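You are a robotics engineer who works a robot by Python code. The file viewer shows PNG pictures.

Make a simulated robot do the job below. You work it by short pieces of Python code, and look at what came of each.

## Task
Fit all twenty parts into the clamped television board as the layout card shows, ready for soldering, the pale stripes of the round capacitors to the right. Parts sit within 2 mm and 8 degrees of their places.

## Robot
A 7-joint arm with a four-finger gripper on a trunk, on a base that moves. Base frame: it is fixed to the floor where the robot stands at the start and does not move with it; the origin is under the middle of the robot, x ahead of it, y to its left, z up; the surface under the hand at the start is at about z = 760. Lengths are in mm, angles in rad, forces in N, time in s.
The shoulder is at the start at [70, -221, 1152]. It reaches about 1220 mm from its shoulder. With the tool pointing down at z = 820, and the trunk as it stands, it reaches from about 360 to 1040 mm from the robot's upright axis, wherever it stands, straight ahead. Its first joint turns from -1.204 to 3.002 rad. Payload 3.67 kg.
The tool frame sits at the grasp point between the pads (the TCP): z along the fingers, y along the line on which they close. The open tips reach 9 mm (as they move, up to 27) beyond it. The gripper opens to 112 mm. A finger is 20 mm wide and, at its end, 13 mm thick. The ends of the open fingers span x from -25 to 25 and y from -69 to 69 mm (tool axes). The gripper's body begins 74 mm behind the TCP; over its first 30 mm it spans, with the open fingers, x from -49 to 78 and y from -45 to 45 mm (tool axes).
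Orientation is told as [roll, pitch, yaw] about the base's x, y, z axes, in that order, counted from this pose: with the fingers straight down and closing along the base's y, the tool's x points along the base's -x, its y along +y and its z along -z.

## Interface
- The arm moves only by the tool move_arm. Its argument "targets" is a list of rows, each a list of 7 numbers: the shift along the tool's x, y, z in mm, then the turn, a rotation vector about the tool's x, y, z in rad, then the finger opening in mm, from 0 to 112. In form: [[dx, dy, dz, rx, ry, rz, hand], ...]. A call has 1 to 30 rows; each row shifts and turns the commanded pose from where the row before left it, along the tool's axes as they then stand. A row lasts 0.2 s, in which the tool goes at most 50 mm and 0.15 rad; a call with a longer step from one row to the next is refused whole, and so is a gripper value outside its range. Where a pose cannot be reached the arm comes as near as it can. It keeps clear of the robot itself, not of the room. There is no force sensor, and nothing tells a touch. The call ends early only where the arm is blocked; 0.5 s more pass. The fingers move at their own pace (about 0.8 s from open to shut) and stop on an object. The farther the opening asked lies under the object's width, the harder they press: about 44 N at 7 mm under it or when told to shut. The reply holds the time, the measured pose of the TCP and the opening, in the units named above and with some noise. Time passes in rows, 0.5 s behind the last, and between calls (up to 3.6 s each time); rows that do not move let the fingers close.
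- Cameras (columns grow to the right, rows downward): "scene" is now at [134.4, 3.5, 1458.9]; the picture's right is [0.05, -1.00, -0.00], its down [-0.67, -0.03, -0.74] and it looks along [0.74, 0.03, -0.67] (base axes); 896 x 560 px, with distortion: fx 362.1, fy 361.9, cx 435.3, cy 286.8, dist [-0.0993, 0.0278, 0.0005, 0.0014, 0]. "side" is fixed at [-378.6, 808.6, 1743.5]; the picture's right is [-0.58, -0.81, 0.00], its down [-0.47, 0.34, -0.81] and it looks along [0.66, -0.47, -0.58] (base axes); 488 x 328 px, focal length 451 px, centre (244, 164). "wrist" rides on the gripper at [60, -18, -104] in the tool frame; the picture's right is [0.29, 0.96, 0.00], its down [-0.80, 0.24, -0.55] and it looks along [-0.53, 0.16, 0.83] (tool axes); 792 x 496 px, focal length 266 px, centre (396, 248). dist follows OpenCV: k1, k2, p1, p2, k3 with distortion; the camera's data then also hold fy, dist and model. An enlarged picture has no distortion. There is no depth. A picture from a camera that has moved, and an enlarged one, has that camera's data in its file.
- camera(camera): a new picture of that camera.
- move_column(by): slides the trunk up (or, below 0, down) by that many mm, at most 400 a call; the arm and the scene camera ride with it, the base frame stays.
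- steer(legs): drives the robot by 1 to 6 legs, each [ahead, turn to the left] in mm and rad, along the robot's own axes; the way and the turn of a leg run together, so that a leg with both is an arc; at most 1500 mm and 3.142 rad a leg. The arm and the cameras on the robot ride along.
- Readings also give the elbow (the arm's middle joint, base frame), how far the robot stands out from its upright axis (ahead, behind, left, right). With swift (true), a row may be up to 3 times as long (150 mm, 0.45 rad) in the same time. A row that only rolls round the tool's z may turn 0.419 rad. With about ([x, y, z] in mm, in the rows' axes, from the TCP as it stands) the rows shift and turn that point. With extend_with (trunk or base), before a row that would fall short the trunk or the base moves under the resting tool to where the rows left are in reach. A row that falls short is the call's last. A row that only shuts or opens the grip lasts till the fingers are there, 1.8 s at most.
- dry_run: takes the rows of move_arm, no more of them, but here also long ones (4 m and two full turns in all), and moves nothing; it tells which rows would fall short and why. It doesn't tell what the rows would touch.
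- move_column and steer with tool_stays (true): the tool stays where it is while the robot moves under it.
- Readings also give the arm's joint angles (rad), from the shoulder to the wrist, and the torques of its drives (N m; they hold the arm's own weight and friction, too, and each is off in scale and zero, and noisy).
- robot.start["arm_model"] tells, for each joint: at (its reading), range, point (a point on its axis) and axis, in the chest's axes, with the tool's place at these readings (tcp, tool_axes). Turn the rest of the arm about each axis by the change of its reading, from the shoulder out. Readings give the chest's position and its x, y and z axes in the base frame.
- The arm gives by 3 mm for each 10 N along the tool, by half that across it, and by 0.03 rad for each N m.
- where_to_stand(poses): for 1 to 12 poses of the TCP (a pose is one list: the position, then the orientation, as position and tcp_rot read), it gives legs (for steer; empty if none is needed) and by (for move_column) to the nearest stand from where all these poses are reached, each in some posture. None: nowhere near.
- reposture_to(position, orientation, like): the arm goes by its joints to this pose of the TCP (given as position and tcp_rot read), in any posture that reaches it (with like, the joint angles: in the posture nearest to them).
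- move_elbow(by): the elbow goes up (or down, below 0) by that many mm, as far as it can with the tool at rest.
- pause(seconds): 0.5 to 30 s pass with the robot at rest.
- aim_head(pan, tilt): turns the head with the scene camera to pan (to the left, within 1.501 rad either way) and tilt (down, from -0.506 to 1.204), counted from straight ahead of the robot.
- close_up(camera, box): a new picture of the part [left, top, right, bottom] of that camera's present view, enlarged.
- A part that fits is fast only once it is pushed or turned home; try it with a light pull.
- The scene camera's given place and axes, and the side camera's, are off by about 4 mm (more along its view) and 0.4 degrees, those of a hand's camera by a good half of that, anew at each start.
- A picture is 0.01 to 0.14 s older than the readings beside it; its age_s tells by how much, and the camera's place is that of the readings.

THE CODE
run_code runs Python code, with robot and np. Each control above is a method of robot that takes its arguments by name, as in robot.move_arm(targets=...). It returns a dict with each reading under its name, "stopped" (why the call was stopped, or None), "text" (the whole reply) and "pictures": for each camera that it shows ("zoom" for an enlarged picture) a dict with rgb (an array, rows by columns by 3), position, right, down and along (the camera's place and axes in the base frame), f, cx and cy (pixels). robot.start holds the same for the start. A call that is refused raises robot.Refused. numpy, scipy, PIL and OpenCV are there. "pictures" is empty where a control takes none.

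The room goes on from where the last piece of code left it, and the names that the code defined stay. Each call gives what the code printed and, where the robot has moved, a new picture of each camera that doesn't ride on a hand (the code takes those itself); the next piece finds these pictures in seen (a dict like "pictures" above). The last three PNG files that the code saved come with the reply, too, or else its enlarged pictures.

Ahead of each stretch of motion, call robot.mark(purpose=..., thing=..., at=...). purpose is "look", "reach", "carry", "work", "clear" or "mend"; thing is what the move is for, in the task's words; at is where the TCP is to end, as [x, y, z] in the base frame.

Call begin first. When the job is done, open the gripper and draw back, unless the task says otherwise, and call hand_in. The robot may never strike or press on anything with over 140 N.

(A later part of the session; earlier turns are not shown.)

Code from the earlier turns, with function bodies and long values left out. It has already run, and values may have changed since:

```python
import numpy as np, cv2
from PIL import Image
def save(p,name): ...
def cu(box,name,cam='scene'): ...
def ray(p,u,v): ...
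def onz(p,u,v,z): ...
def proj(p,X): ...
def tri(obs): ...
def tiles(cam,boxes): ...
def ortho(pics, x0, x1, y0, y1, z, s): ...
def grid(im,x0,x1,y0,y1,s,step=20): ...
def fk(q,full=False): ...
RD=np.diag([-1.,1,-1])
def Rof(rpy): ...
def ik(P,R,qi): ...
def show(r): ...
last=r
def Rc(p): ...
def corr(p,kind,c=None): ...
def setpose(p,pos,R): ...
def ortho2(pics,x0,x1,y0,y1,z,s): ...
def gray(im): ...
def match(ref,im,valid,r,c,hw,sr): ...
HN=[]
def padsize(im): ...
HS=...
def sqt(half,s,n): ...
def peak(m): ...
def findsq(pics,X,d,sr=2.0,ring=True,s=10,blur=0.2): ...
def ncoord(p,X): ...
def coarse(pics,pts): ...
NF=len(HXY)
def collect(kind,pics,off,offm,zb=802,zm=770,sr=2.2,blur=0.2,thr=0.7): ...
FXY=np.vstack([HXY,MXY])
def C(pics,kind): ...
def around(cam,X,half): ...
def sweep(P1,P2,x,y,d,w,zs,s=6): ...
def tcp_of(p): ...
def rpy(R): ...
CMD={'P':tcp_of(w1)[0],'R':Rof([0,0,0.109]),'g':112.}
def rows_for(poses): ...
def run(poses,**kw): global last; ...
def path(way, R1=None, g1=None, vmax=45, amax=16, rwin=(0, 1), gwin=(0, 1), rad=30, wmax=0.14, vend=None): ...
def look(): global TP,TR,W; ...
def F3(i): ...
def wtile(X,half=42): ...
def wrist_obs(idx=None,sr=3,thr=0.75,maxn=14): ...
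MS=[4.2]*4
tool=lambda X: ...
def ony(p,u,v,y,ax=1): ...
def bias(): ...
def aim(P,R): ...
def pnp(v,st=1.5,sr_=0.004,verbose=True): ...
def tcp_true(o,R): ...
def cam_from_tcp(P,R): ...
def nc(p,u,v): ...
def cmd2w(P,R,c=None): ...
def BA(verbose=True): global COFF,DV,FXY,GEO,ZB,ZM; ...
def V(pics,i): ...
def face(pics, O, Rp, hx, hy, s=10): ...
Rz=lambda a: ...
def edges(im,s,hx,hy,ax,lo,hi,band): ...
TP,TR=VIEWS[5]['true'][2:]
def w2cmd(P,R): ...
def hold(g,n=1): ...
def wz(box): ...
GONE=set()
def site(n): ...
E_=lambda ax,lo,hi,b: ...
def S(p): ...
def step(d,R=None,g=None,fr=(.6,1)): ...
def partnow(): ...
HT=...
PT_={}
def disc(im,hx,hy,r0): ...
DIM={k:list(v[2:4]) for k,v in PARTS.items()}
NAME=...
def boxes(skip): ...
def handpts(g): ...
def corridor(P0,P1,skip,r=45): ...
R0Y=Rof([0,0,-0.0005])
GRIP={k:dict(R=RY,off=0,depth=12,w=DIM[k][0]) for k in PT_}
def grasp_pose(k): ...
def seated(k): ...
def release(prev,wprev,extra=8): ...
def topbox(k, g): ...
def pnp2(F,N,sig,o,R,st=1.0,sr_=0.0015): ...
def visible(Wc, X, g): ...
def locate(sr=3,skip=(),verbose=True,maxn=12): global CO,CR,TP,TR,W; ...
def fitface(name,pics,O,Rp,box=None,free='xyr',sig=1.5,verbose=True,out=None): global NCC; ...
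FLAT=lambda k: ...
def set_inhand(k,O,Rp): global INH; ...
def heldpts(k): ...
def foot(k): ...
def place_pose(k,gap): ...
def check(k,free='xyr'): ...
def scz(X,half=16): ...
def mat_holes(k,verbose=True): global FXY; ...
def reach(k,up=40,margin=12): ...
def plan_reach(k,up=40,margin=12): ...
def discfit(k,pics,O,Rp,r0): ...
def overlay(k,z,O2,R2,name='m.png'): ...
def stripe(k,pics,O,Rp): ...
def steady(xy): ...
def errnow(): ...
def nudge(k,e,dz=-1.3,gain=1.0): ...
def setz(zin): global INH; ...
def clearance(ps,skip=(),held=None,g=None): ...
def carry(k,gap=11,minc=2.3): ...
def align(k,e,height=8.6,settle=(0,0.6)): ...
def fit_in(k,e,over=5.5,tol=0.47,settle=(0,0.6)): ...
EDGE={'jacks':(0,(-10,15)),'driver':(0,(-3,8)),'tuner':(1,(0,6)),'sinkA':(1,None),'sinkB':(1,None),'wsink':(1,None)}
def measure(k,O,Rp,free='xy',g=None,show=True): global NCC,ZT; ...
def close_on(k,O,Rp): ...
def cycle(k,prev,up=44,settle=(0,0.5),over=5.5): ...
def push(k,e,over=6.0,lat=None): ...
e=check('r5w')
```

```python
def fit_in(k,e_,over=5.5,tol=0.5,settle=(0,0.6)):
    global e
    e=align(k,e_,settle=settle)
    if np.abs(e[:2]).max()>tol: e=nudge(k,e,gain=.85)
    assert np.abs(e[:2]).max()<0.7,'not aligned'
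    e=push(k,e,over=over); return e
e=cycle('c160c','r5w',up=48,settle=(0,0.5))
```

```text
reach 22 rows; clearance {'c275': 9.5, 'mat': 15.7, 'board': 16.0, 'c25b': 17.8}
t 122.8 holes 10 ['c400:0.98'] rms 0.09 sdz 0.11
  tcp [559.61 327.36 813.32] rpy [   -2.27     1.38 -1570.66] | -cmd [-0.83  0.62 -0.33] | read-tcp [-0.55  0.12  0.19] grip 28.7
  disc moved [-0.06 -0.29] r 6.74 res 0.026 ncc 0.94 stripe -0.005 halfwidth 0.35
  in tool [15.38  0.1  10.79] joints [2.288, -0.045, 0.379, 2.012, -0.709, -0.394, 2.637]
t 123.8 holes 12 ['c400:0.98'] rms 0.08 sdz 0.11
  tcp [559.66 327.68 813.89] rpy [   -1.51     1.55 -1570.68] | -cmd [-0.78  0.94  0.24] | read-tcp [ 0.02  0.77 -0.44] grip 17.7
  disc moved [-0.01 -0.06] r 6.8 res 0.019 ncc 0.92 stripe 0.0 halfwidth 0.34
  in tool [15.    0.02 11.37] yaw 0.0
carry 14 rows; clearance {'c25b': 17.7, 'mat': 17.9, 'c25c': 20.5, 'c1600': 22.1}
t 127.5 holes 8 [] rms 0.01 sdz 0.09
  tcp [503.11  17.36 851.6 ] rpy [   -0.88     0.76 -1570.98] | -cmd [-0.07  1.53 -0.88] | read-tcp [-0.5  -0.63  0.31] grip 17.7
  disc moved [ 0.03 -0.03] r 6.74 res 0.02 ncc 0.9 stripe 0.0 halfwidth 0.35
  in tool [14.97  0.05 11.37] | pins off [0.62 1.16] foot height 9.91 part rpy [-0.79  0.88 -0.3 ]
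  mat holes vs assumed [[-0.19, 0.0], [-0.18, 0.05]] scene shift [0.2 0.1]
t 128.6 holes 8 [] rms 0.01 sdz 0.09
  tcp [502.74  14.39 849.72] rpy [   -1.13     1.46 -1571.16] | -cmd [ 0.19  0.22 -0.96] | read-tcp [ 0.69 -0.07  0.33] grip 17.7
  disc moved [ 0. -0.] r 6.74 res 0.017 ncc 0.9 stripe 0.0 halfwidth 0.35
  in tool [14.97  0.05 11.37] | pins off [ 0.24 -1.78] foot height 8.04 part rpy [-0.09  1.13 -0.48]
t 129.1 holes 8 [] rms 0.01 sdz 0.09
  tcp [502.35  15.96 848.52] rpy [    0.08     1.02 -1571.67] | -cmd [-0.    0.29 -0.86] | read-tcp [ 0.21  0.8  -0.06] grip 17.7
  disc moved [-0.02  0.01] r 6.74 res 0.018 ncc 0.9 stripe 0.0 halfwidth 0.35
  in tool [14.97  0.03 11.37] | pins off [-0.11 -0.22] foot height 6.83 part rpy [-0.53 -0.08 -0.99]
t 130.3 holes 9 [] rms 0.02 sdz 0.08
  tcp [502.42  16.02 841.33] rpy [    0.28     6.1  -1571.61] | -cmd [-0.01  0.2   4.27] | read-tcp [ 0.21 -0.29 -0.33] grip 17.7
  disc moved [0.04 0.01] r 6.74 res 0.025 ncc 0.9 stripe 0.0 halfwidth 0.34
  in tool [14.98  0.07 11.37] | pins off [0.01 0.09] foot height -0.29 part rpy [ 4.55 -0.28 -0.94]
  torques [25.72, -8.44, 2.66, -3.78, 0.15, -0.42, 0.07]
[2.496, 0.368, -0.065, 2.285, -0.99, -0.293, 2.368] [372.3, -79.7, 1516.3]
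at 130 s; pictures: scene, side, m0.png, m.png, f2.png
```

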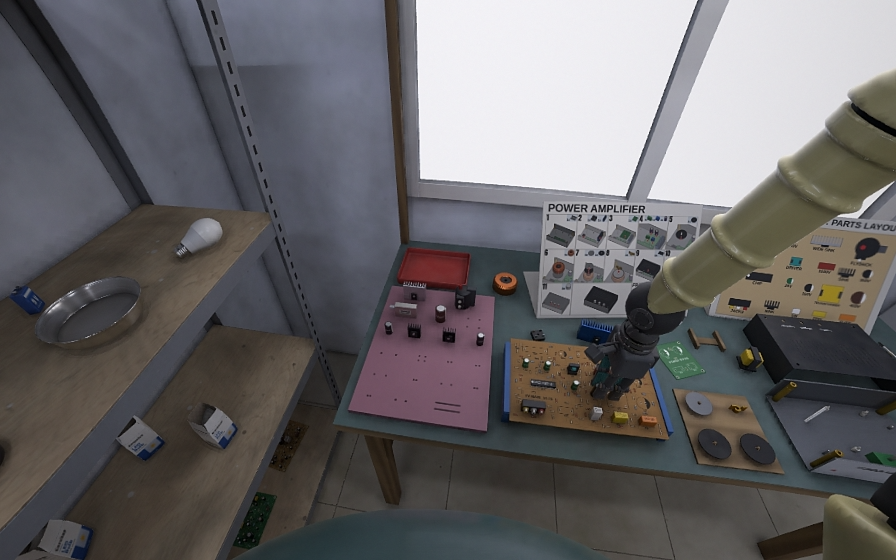

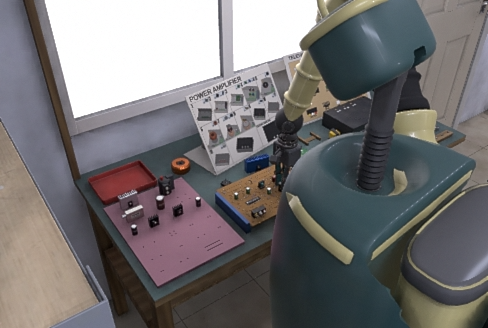

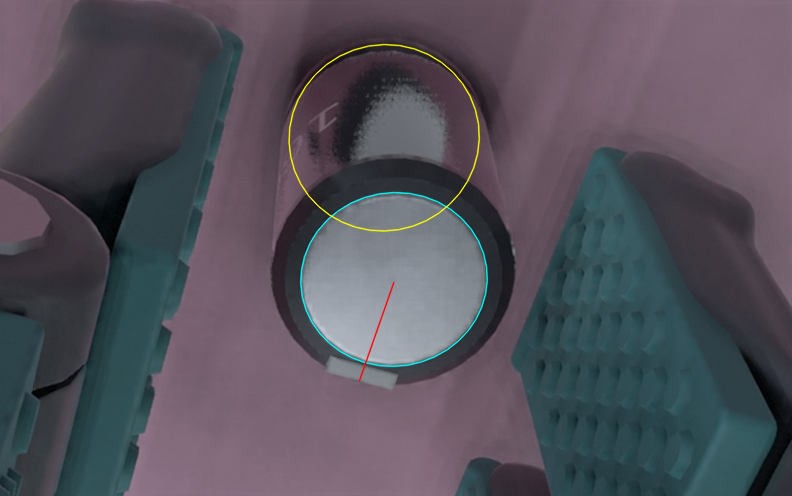

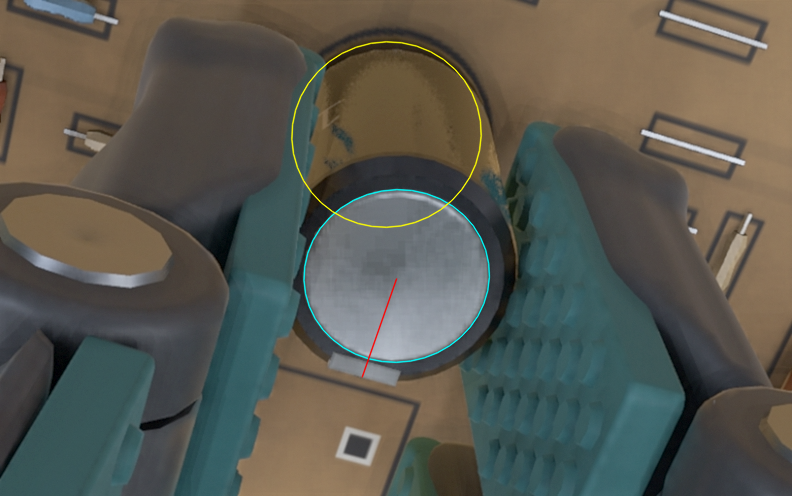

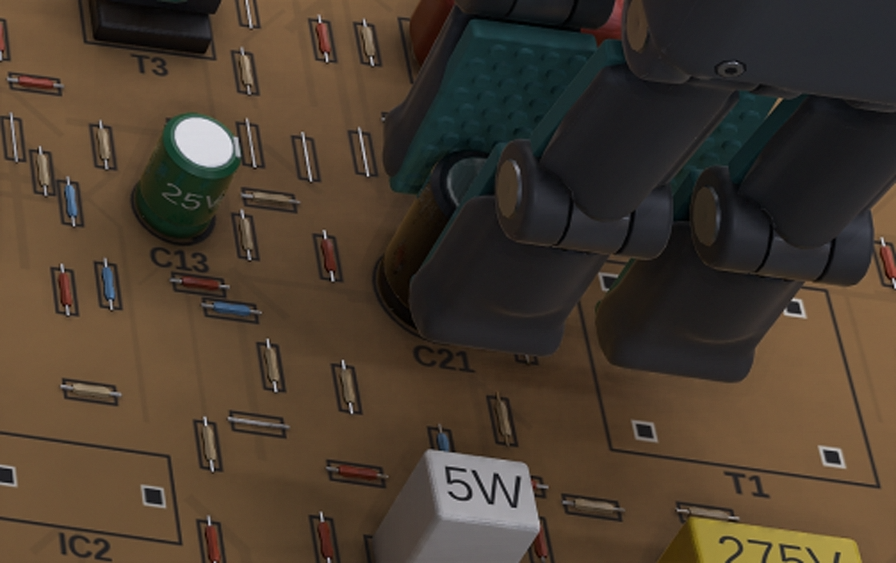

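```python
def align(k,e,height=8.8,settle=None):
    yaw_=rpy(partnow()[1]@RD)[2]+0.0005; ea=errnow()[:2]
    settle=np.array([-.28+.6*(ea[0]+.39),.45+.33*(ea[1]-.22)])-ea
    d=np.r_[-(e[:2]+settle),min(height-(e[2]+4),-1.8)]; R=CMD['R']
    if abs(yaw_)>0.012 or abs(yaw_)*DIM[k][1]/2>0.12:
        R=Rz(-yaw_)@R; lever=foot(k)-TP; d=d-(Rz(-yaw_)@lever-lever)
    P=CMD['P'].copy(); run([(P+d*[1,1,.45],R,CMD['g']),(P+d,R,CMD['g'])]); locate(); return check(k)
BIAS=np.array([-0.3,0.45,-0.2]); BIASM=np.array([-0.6,0.8,0.6])
e=cycle('c160b','c160c',up=48)
```

```text
reach 13 rows; clearance {'clampL': 15.7, 'mat': 16.1, 'board': 17.6, 'c1600': 18.5}
t 134.0 holes 9 [] rms 0.05 sdz 0.06
  tcp [624.9  262.22 813.96] rpy [    3.28     8.05 -1571.32] | -cmd [-0.44  0.48 -0.09] | read-tcp [-0.56  1.22  0.11] grip 28.6
  disc moved [-0.09 -0.21] r 6.76 res 0.029 ncc 0.95 stripe 0.0 halfwidth 0.35
  in tool [15.51 -0.29 11.44] joints [2.248, 0.094, 0.326, 1.923, -0.735, -0.466, 2.496]
t 134.6 holes 9 [] rms 0.05 sdz 0.06
  tcp [625.1  261.9  813.66] rpy [    3.18     8.29 -1571.32] | -cmd [-0.24  0.15 -0.39] | read-tcp [-0.57  1.21  0.05] grip 18.2
  disc moved [ 0.06 -0.11] r 6.76 res 0.029 ncc 0.93 stripe 0.0 halfwidth 0.34
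  in tool [15.73  0.09 11.14] yaw 0.0
carry 14 rows; clearance {'driver': 15.0, 'clampL': 15.7, 'c1600': 16.4, 'mat': 18.5}
t 137.8 holes 11 [] rms 0.02 sdz 0.06
  tcp [545.55 -85.77 851.88] rpy [   -0.14    11.01 -1572.41] | -cmd [-1.16 -0.54 -0.77] | read-tcp [-1.12  0.35  0.14] grip 18.2
  disc moved [ 0.03 -0.04] r 6.74 res 0.024 ncc 0.91 stripe 0.0 halfwidth 0.35
  in tool [15.69  0.12 11.14] | pins off [-0.82 -0.9 ] foot height 10.48 part rpy [ 2.72  0.14 -1.08]
  mat holes vs assumed [[-0.25, 0.0], [-0.24, 0.03]] scene shift [0.11 0.62]
t 138.4 holes 11 [] rms 0.02 sdz 0.06
  tcp [546.57 -85.4  849.87] rpy [   -0.19    11.41 -1571.6 ] | -cmd [-0.54 -0.34 -0.97] | read-tcp [ 0.03 -0.55  0.64] grip 18.2
  disc moved [ 0.01 -0.01] r 6.74 res 0.027 ncc 0.9 stripe 0.0 halfwidth 0.34
  in tool [15.68  0.13 11.14] | pins off [ 0.2  -0.53] foot height 8.48 part rpy [ 3.11  0.18 -0.27]
t 139.1 holes 11 [] rms 0.02 sdz 0.06
  tcp [546.59 -84.57 848.54] rpy [   -0.06    11.28 -1571.95] | -cmd [-0.36  0.05 -1.01] | read-tcp [0.59 0.66 0.3 ] grip 18.2
  disc moved [-0.01  0.  ] r 6.75 res 0.026 ncc 0.91 stripe 0.005 halfwidth 0.35
  in tool [15.68  0.12 11.14] | pins off [0.21 0.31] foot height 7.14 part rpy [ 2.99  0.06 -0.62]
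t 140.0 holes 11 [] rms 0.02 sdz 0.06
  tcp [546.55 -84.61 841.33] rpy [    1.21    11.7  -1570.89] | -cmd [-0.25  0.23  4.42] | read-tcp [-0.15 -0.26 -0.44] grip 18.2
  disc moved [-0.    0.04] r 6.77 res 0.028 ncc 0.9 stripe -0.005 halfwidth 0.35
  in tool [15.72  0.12 11.14] | pins off [0.22 0.32] foot height -0.07 part rpy [ 3.41 -1.21  0.43]
  torques [22.13, -13.43, 7.51, -5.17, 0.25, 0.13, -0.13]
[2.534, 0.602, -0.127, 2.135, -1.0, -0.466, 2.149] [334.6, -192.5, 1481.9]
at 140 s; pictures: scene, side, m0.png, m.png, f2.png
```

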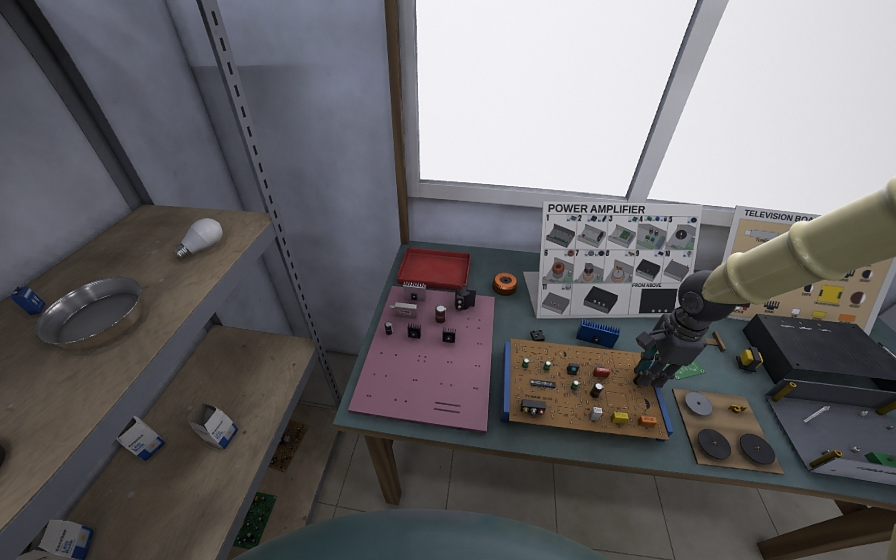

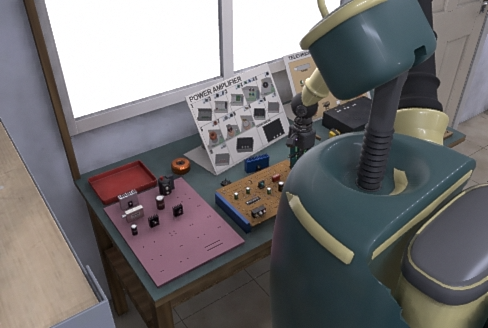

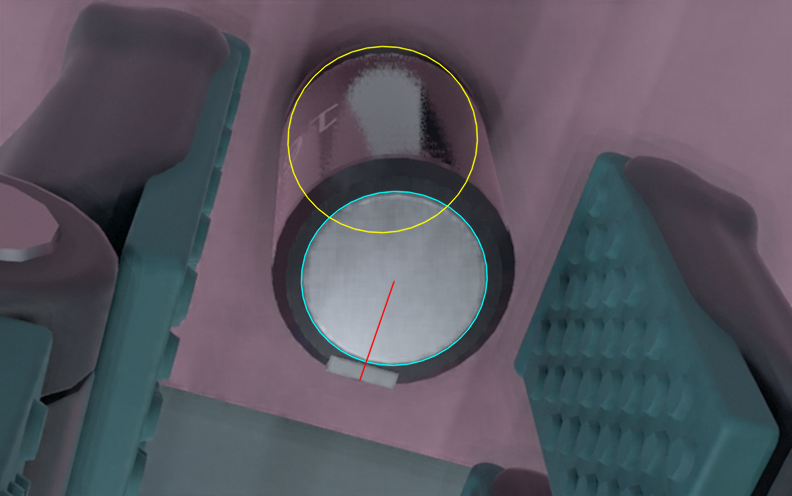

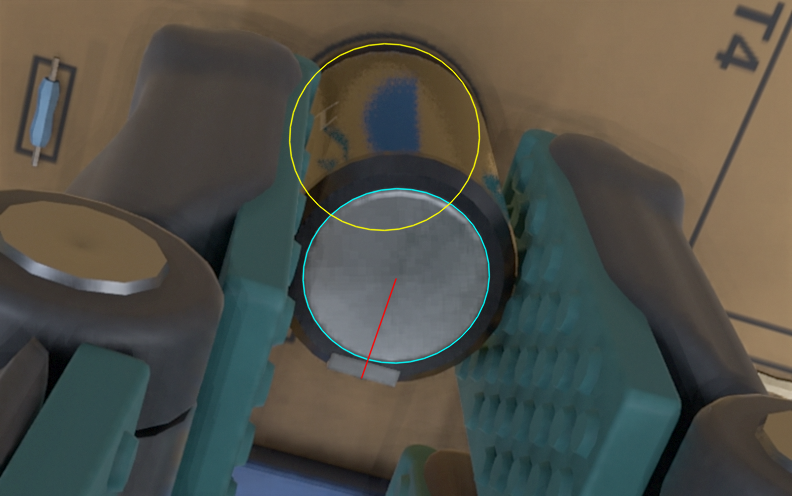

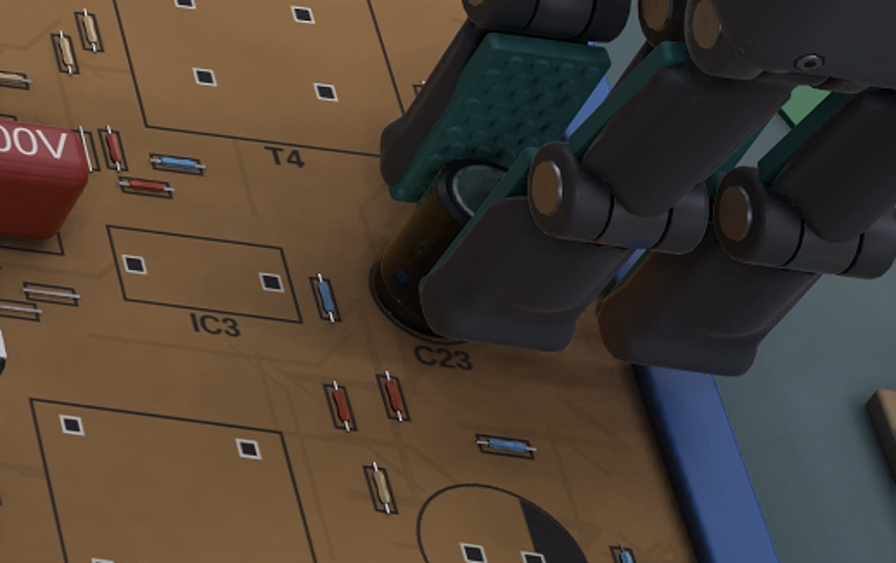

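```python
e=cycle('c160a','c160b',up=48)
```

```text
reach 19 rows; clearance {'sinkA': 8.8, 'clampR': 11.6, 'mat': 16.1, 'board': 17.7}
t 145.3 holes 12 [] rms 0.06 sdz 0.16
  tcp [623.73 488.14 813.24] rpy [   -2.24     5.55 -1572.42] | -cmd [-1.62  1.39 -0.81] | read-tcp [-0.65  1.16  0.  ] grip 28.5
  disc moved [ 0.09 -0.57] r 6.74 res 0.027 ncc 0.89 stripe 0.0 halfwidth 0.34
  in tool [14.28  1.11 10.67] joints [2.157, -0.175, 0.531, 1.653, -0.609, -0.625, 2.639]
t 145.9 holes 13 [] rms 0.06 sdz 0.15
  tcp [624.9  488.26 813.17] rpy [   -2.11     5.88 -1572.17] | -cmd [-1.51  1.52 -0.88] | read-tcp [-0.05  0.22  0.53] grip 18.0
  disc moved [-0.02  0.  ] r 6.76 res 0.022 ncc 0.86 stripe 0.0 halfwidth 0.34
  in tool [14.16  0.01 10.6 ] yaw 0.0
carry 16 rows; clearance {'sinkA': 8.7, 'driver': 15.5, 'mat': 18.3, 'board': 26.3}
t 149.6 holes 12 [] rms 0.01 sdz 0.08
  tcp [599.92  74.69 851.43] rpy [   -0.55     4.93 -1571.27] | -cmd [-1.    0.26 -0.73] | read-tcp [ 0.58  0.91 -0.06] grip 18.0
  disc moved [ 0.03 -0.04] r 6.74 res 0.022 ncc 0.87 stripe 0.0 halfwidth 0.34
  in tool [14.13  0.04 10.6 ] | pins off [-0.72 -0.27] foot height 10.46 part rpy [-0.95  0.54  0.89]
  mat holes vs assumed [[-0.29, -0.02], [-0.29, 0.01]] scene shift [0.4 0.5]
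t 150.1 holes 12 [] rms 0.01 sdz 0.08
  tcp [600.26  75.2  850.86] rpy [   -0.5      4.68 -1570.73] | -cmd [-1.02  0.7   0.5 ] | read-tcp [ 0.11  0.5  -0.32] grip 18.0
  disc moved [-0.  0.] r 6.73 res 0.027 ncc 0.87 stripe 0.0 halfwidth 0.34
  in tool [14.13  0.04 10.6 ] | pins off [-0.38  0.23] foot height 9.89 part rpy [-1.2   0.5   1.43]
t 151.5 holes 10 [] rms 0.01 sdz 0.08
  tcp [600.57  74.98 840.82] rpy [    2.83    11.32 -1569.44] | -cmd [-0.98  0.65  5.85] | read-tcp [0.02 0.07 0.35] grip 18.0
  disc moved [0.04 0.06] r 6.75 res 0.028 ncc 0.87 stripe 0.0 halfwidth 0.34
  in tool [14.19  0.08 10.6 ] | pins off [0.11 0.38] foot height -0.06 part rpy [ 5.44 -2.84  2.68]
  torques [28.59, -6.57, 4.71, -7.34, 0.02, 0.13, -0.07]
[2.381, 0.38, 0.133, 2.065, -0.881, -0.466, 2.332] [409.6, -75.3, 1479.5]
at 151 s; pictures: scene, side, m0.png, m.png, f2.png
```

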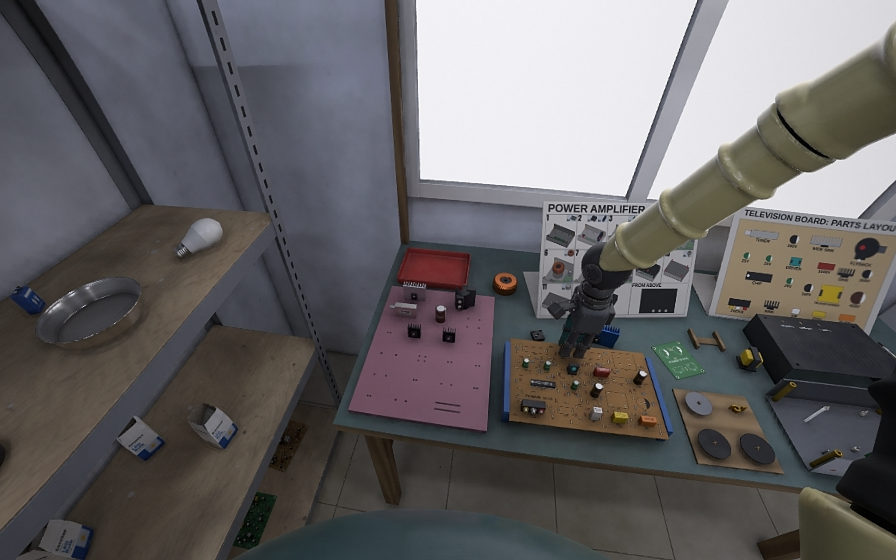

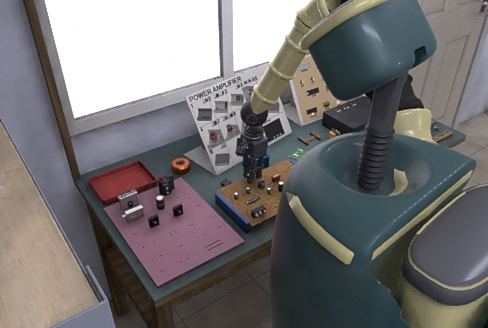

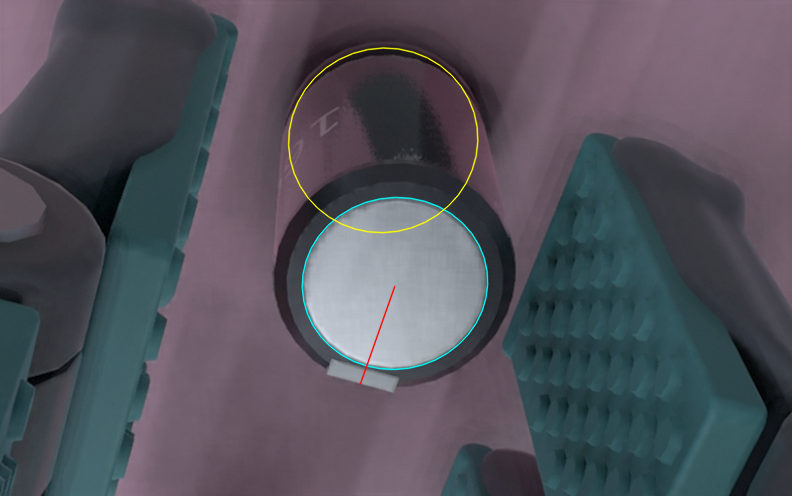

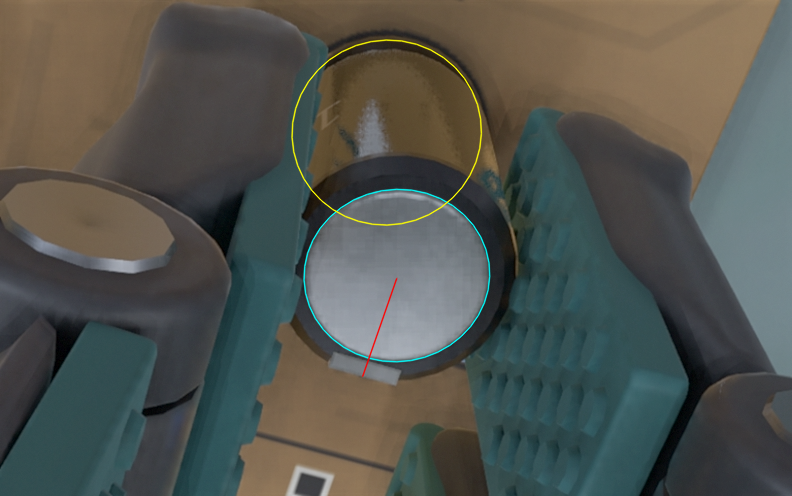

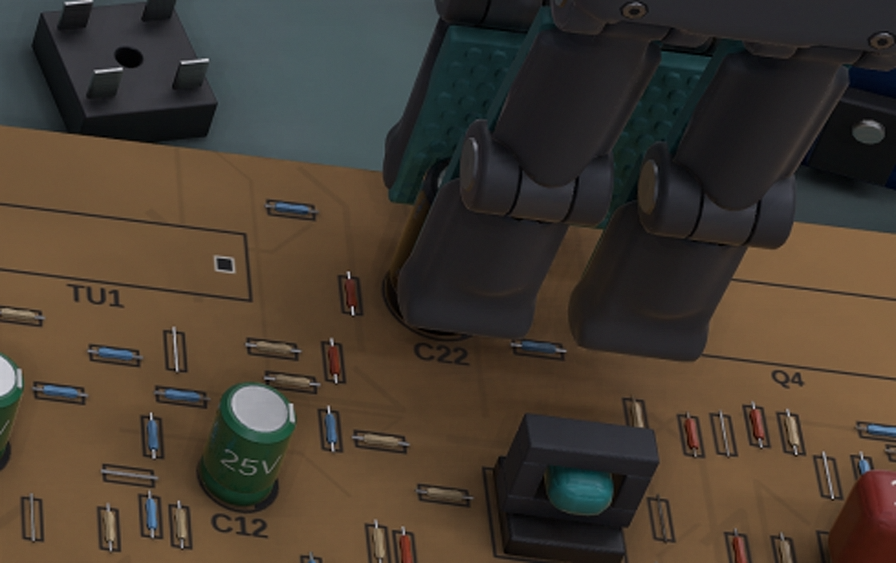

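```python
for k in('sinkA','sinkB'): GRIP[k].update(depth=10.5); EDGE[k]=(1,(1,6.5))
GRIP['sinkB']['off']=2.5; BIASM=np.array([-0.9,0.9,0.0])
release('c160a',last['grip_width']); seated('c160a')
O,Rp=reach('sinkB',up=48)
```

```text
reach 12 rows; clearance {'driver': 12.0, 'board': 17.2, 'c400': 22.6, 'mat': 24.8}
t 155.0 holes 12 ['c400:0.95'] rms 0.09 sdz 0.13
  tcp [623.89 350.27 823.23] rpy [   -0.38     5.38 -1571.1 ] | -cmd [-1.76  0.63  0.48] | read-tcp [ 0.05  0.22 -0.47] grip 26.3
  edges x [-0.13  0.01] y [-0.25 -0.28]
  in tool [ 2.41  0.86 16.99] joints [2.232, -0.005, 0.422, 1.848, -0.684, -0.527, 2.564]
at 155 s; pictures: scene, side, face.png, m.png
```

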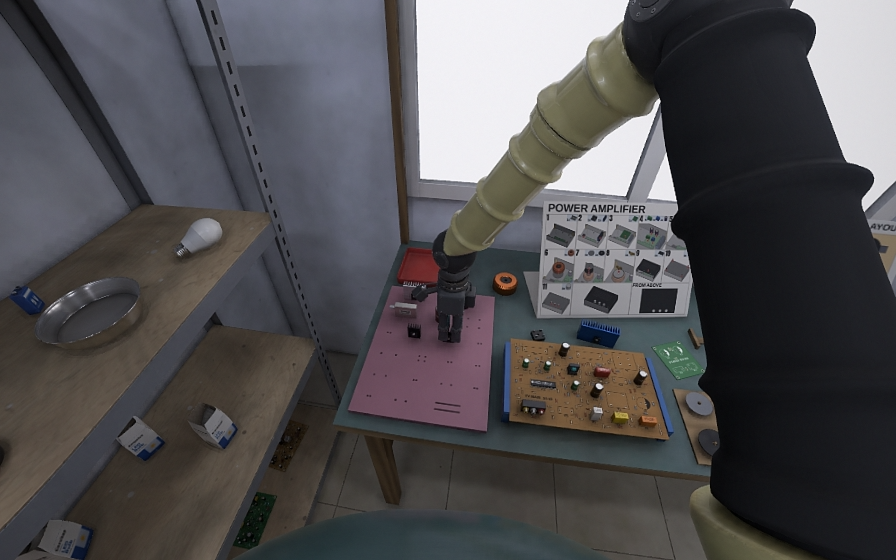

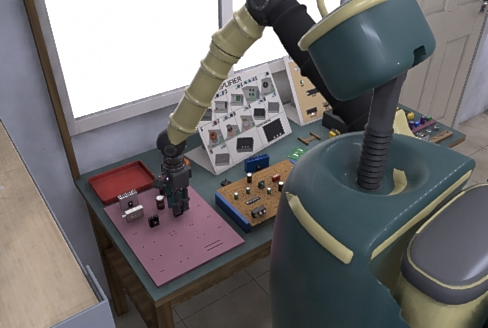

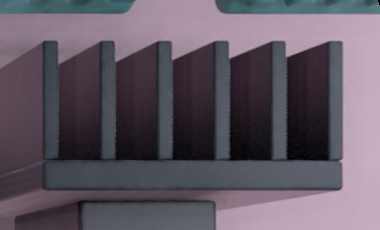

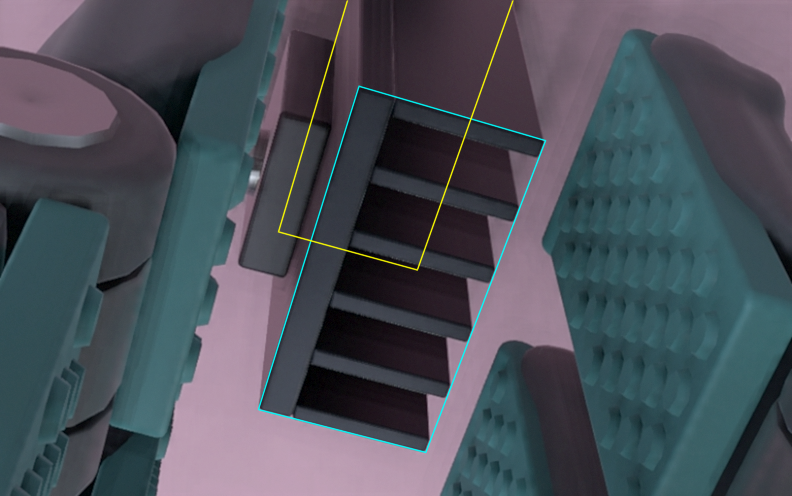

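```python
for k in('sinkA','sinkB'): GRIP[k].update(depth=8)
close_on('sinkB',O,Rp); assert abs(last['grip_width']-15)<1.6 and NCC>0
carry('sinkB'); e=check('sinkB'); mat_holes('sinkB'); save(scz(foot('sinkB')+[0,0,10],22),'f2.png')
```

```text
t 155.7 holes 12 ['c400:0.94'] rms 0.09 sdz 0.13
  tcp [625.07 349.83 825.08] rpy [    0.02     5.09 -1571.34] | -cmd [-1.4   0.2   0.32] | read-tcp [ 0.2   0.83 -1.21] grip 15.1
  edges x [-0.09 -1.76] y [-0.32 -0.42]
  in tool [ 2.48  0.03 18.84] yaw 0.0
carry 16 rows; clearance {'c160b': 7.7, 'c1600': 9.9, 'c160a': 18.2, 'driver': 22.0}
t 159.4 holes 8 [] rms 0.01 sdz 0.07
  tcp [545.8  -33.78 862.58] rpy [    0.23     7.74 -1570.98] | -cmd [-0.03 -0.8  -1.49] | read-tcp [-0.28  0.58  0.42] grip 15.1
  edges x [-0.1  -1.75] y [-0.01 -0.09]
  in tool [ 2.43  0.03 18.84] | pins off [ 0.28 -1.14] foot height 9.72 part rpy [ 2.66 -0.23  0.31]
  mat holes vs assumed [[-0.01, 0.04], [0.02, 0.01]] scene shift [0.43 0.59]
at 159 s; pictures: scene, side, face.png, m.png, f2.png
```

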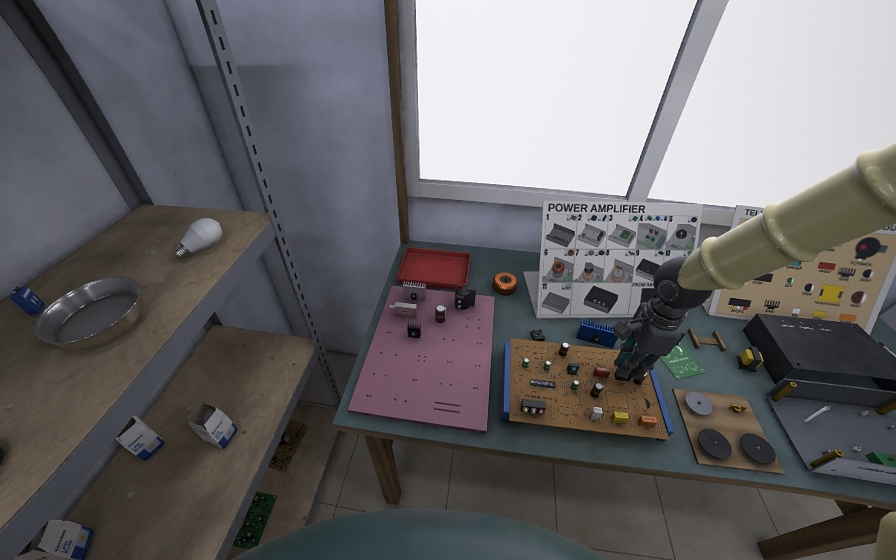

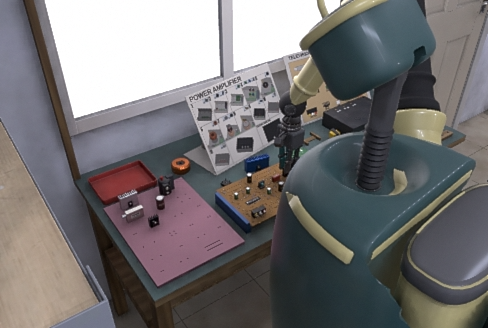

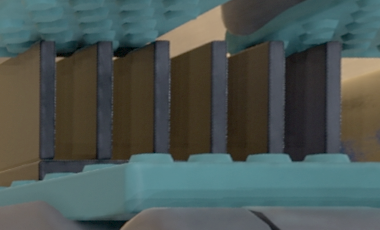

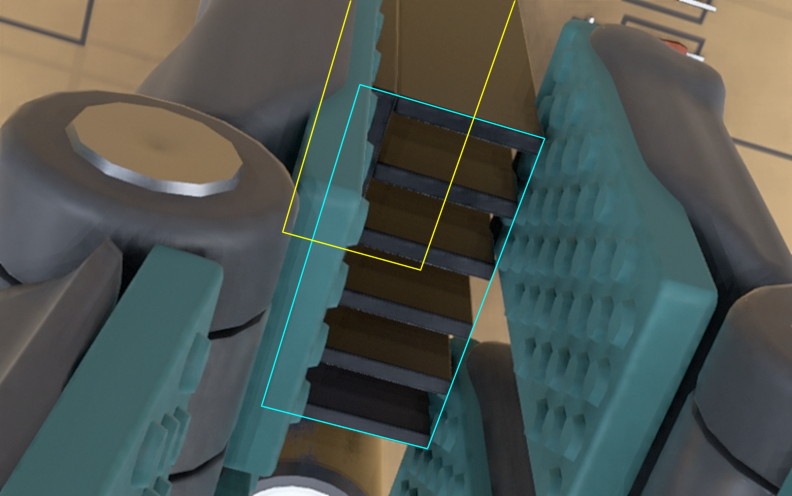

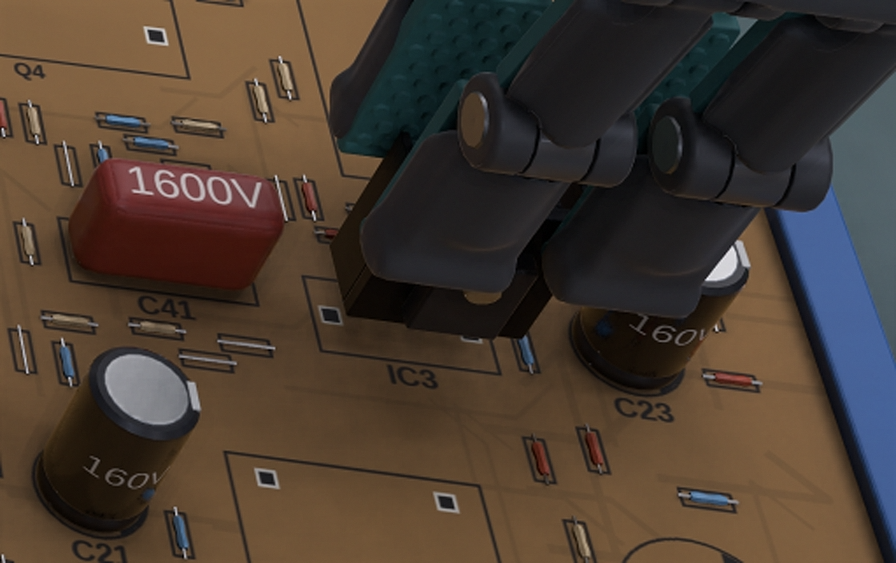

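```python
def scene_local(X,half=22):
    t=scz(X,half); F=[];N=[]
    for i in range(len(FXY)):
        if i in GONE: continue
        uv=proj(t,F3(i))[0]
        if 20<uv[0]<876 and 20<uv[1]<543:
            f=findsq([t],F3(i),HS[HN[i]] if i<NF else MS[i-NF],ring=i<NF,sr=2.5)
            if f and f[1]>.8: F.append(F3(i));N.append(ncoord(t,f[0]))
    if F: o,R,rms,sd=pnp2(np.array(F),np.array(N),np.full(len(F),.08),t['position'],Rc(t),st=.4,sr_=.001); t=setpose(t,o,R)
    return t,len(F)
def scene_overlay(k,O,R,name='f2.png',half=22,pts=None):
    t,n=scene_local(O-R[:,2]*HT[k]*.7,half); d,w=DIM[k]; s=2
    im=cv2.resize((255*(t['rgb']/255.)**.55).astype(np.uint8),None,fx=s,fy=s,interpolation=cv2.INTER_CUBIC)
    if pts is None:
        if d==w: pts=[(d/2*np.cos(a_),d/2*np.sin(a_),-HT[k]) for a_ in np.linspace(0,2*np.pi,25)]
        else: pts=[(a_*d/2,b_*w/2,-HT[k]) for a_,b_ in[(1,1),(1,-1),(-1,-1),(-1,1),(1,1)]]
    uv=proj(t,np.array(pts)@R.T+O)*s-.5; cv2.polylines(im,[(uv*16).astype(np.int32)],False,(255,255,0),1,cv2.LINE_AA,4)
    c=uv.mean(0).astype(int); x0=int(np.clip(c[0]-450,0,896*s-900)); y0=int(np.clip(c[1]-330,0,563*s-560))
    Image.fromarray(im[y0:y0+560,x0:x0+900]).save(name); print('scene marks',n)
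scene_overlay('sinkB',*partnow())
```

```text
scene marks 4
at 159 s; pictures: f2.png
```

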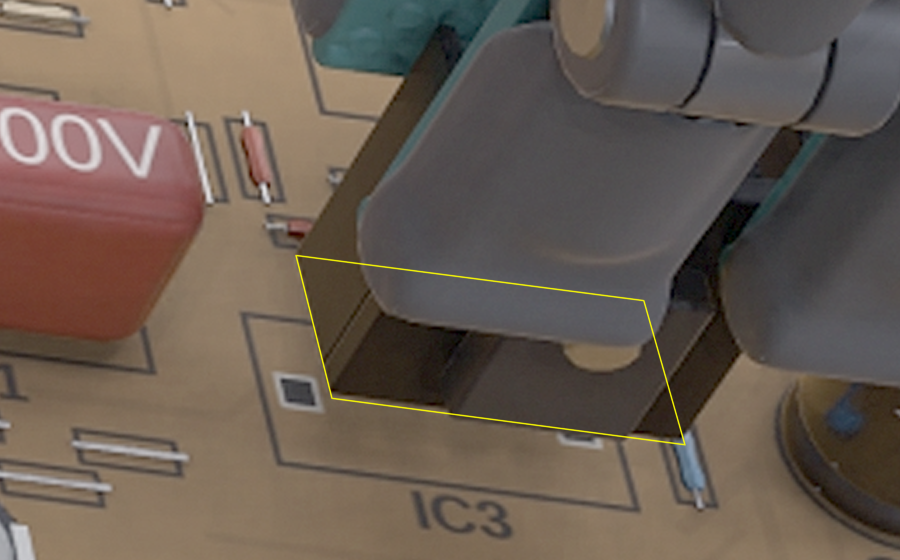

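```python
e=fit_in('sinkB',e,over=6); scene_overlay('sinkB',*partnow())
```

```text
t 160.3 holes 8 [] rms 0.01 sdz 0.08
  tcp [544.81 -32.75 861.21] rpy [    0.65     8.09 -1570.54] | -cmd [-0.77 -0.   -1.06] | read-tcp [-0.9   0.36  0.05] grip 15.1
  edges x [-0.11 -1.75] y [ 0.06 -0.05]
  in tool [ 2.44  0.03 18.84] | pins off [-0.68 -0.09] foot height 8.35 part rpy [ 3.01 -0.65  0.75]
t 161.0 holes 8 [] rms 0.01 sdz 0.07
  tcp [545.21 -32.72 860.41] rpy [   -0.04     7.7  -1570.02] | -cmd [-0.95 -0.05 -0.55] | read-tcp [-0.24  0.54 -0.03] grip 15.1
  edges x [-0.1  -1.75] y [ 0.06 -0.05]
  in tool [ 2.44  0.03 18.84] | pins off [-0.32 -0.08] foot height 7.56 part rpy [2.62 0.04 1.28]
t 162.0 holes 8 [] rms 0.01 sdz 0.07
  tcp [545.51 -32.36 852.78] rpy [   -0.19     6.22 -1569.26] | -cmd [-0.89  0.26  5.37] | read-tcp [ 0.17 -0.36 -0.09] grip 15.1
  edges x [-0.05 -1.75] y [ 0.04 -0.08]
  in tool [ 2.42  0.03 18.84] | pins off [-0.04  0.18] foot height -0.09 part rpy [1.13 0.19 2.04]
  torques [24.36, -10.76, 4.79, -6.54, -0.08, 0.17, -0.09]
scene marks 3
at 162 s; pictures: scene, side, face.png, m.png, f2.png
```

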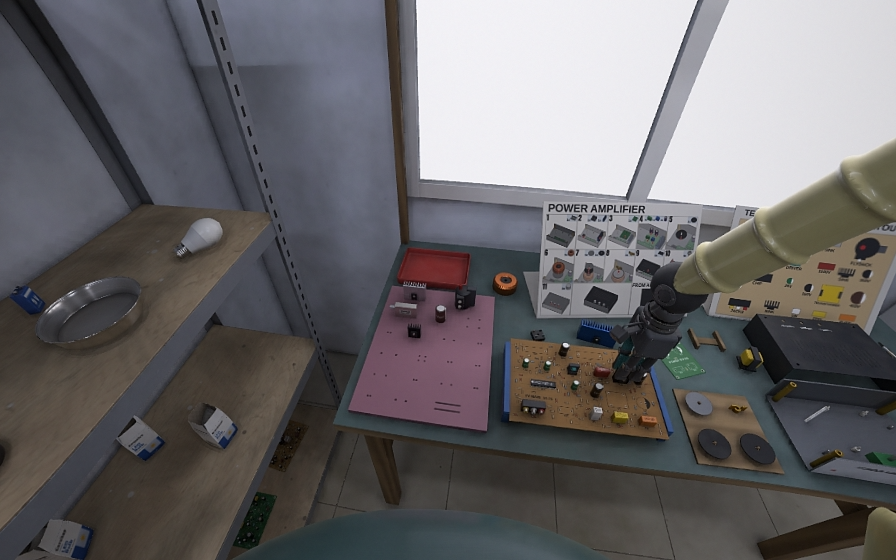

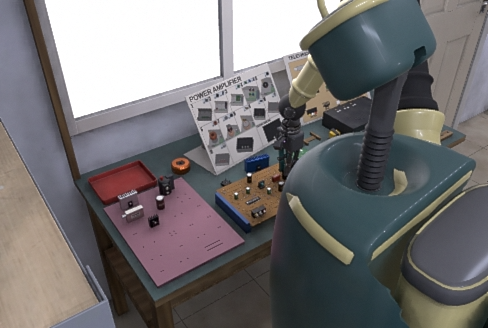

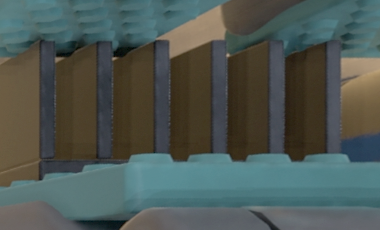

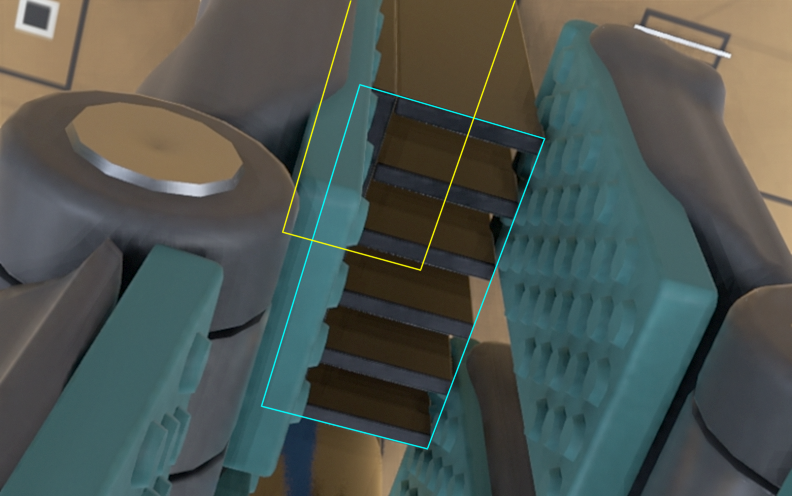

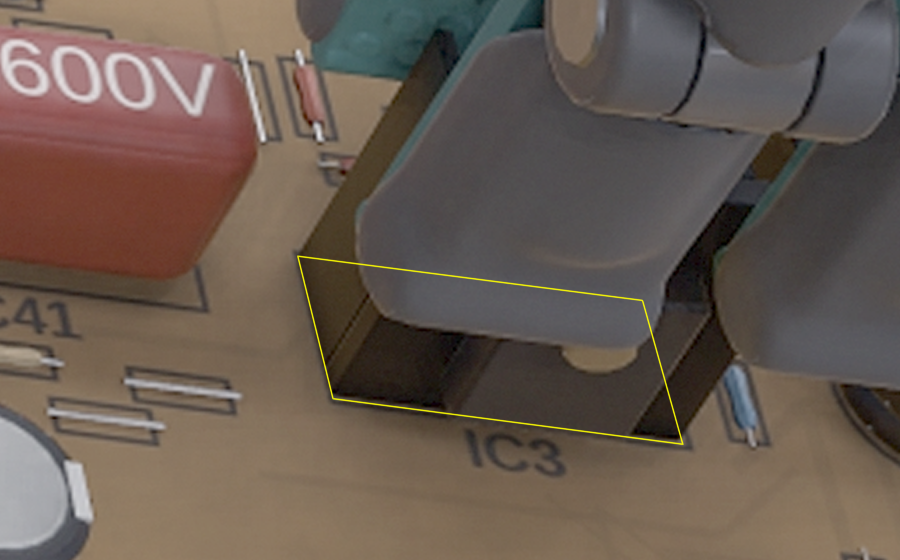

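```python
BIAS=np.array([-0.6,0.2,-0.7]); BIASM=np.array([-1.2,0.9,0.0])
e=cycle('sinkA','sinkB',up=44,over=6); scene_overlay('sinkA',*partnow())
```

```text
reach 17 rows; clearance {'c1600': 7.2, 'c160b': 7.3, 'mat': 27.3, 'tuner': 27.4}
t 166.7 holes 17 [] rms 0.10 sdz 0.12
  tcp [624.21 437.7  824.55] rpy [   -2.62     0.03 -1569.82] | -cmd [-1.74  0.55 -0.71] | read-tcp [ 0.42  0.08 -0.1 ] grip 27.1
  edges x [-0.09  0.03] y [-0.25 -0.29]
  in tool [ 0.08  0.59 18.29] joints [2.196, -0.11, 0.499, 1.733, -0.63, -0.599, 2.609]
t 167.2 holes 15 [] rms 0.11 sdz 0.12
  tcp [624.36 437.69 824.57] rpy [   -3.08     0.04 -1569.98] | -cmd [-1.59  0.55 -0.68] | read-tcp [ 0.36  0.13 -0.08] grip 15.3
  edges x [-1.45 -1.86] y [-0.52 -0.64]
  in tool [-0.49  0.03 18.32] yaw 0.0
carry 15 rows; clearance {'jacks': 14.6, 'r5w': 23.0, 'mat': 29.5, 'clampL': 29.7}
t 170.7 holes 6 [] rms 0.01 sdz 0.13
  tcp [456.67  95.36 862.83] rpy [   -1.12     1.81 -1570.98] | -cmd [-0.45 -0.07 -1.24] | read-tcp [0.3  0.13 0.37] grip 15.3
  edges x [-0.27 -1.81] y [ 0.05 -0.08]
  in tool [-0.51  0.03 18.32] | pins off [ 0.09 -0.18] foot height 10.46 part rpy [1.77 1.11 0.32]
  mat holes vs assumed [[-0.11, -0.01], [-0.1, -0.0]] scene shift [0.   0.66]
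t 171.5 holes 6 [] rms 0.00 sdz 0.13
  tcp [456.38  95.11 861.51] rpy [   -0.93     0.97 -1570.39] | -cmd [-0.52 -0.07 -0.75] | read-tcp [ 0.17  0.25 -0.11] grip 15.3
  edges x [-1.15 -1.81] y [ 0.06 -0.07]
  in tool [-0.52  0.03 18.32] | pins off [-0.2  -0.48] foot height 9.15 part rpy [0.93 0.93 0.91]
t 172.5 holes 6 [] rms 0.01 sdz 0.13
  tcp [456.41  95.29 851.92] rpy [   -1.78     0.15 -1570.3 ] | -cmd [-0.64 -0.22  4.81] | read-tcp [0.13 0.07 0.05] grip 15.3
  edges x [-0.02 -1.73] y [ 0.05 -0.12]
  in tool [-0.55  0.03 18.32] | pins off [-0.21 -0.38] foot height -0.44 part rpy [0.11 1.78 0.99]
  torques [24.66, -0.89, 1.69, -6.3, 0.12, -0.14, -0.17]
[2.503, 0.162, 0.017, 2.396, -0.932, -0.176, 2.519] [373.3, 28.3, 1543.8]
scene marks 0
at 173 s; pictures: scene, side, face.png, m.png, f2.png
```

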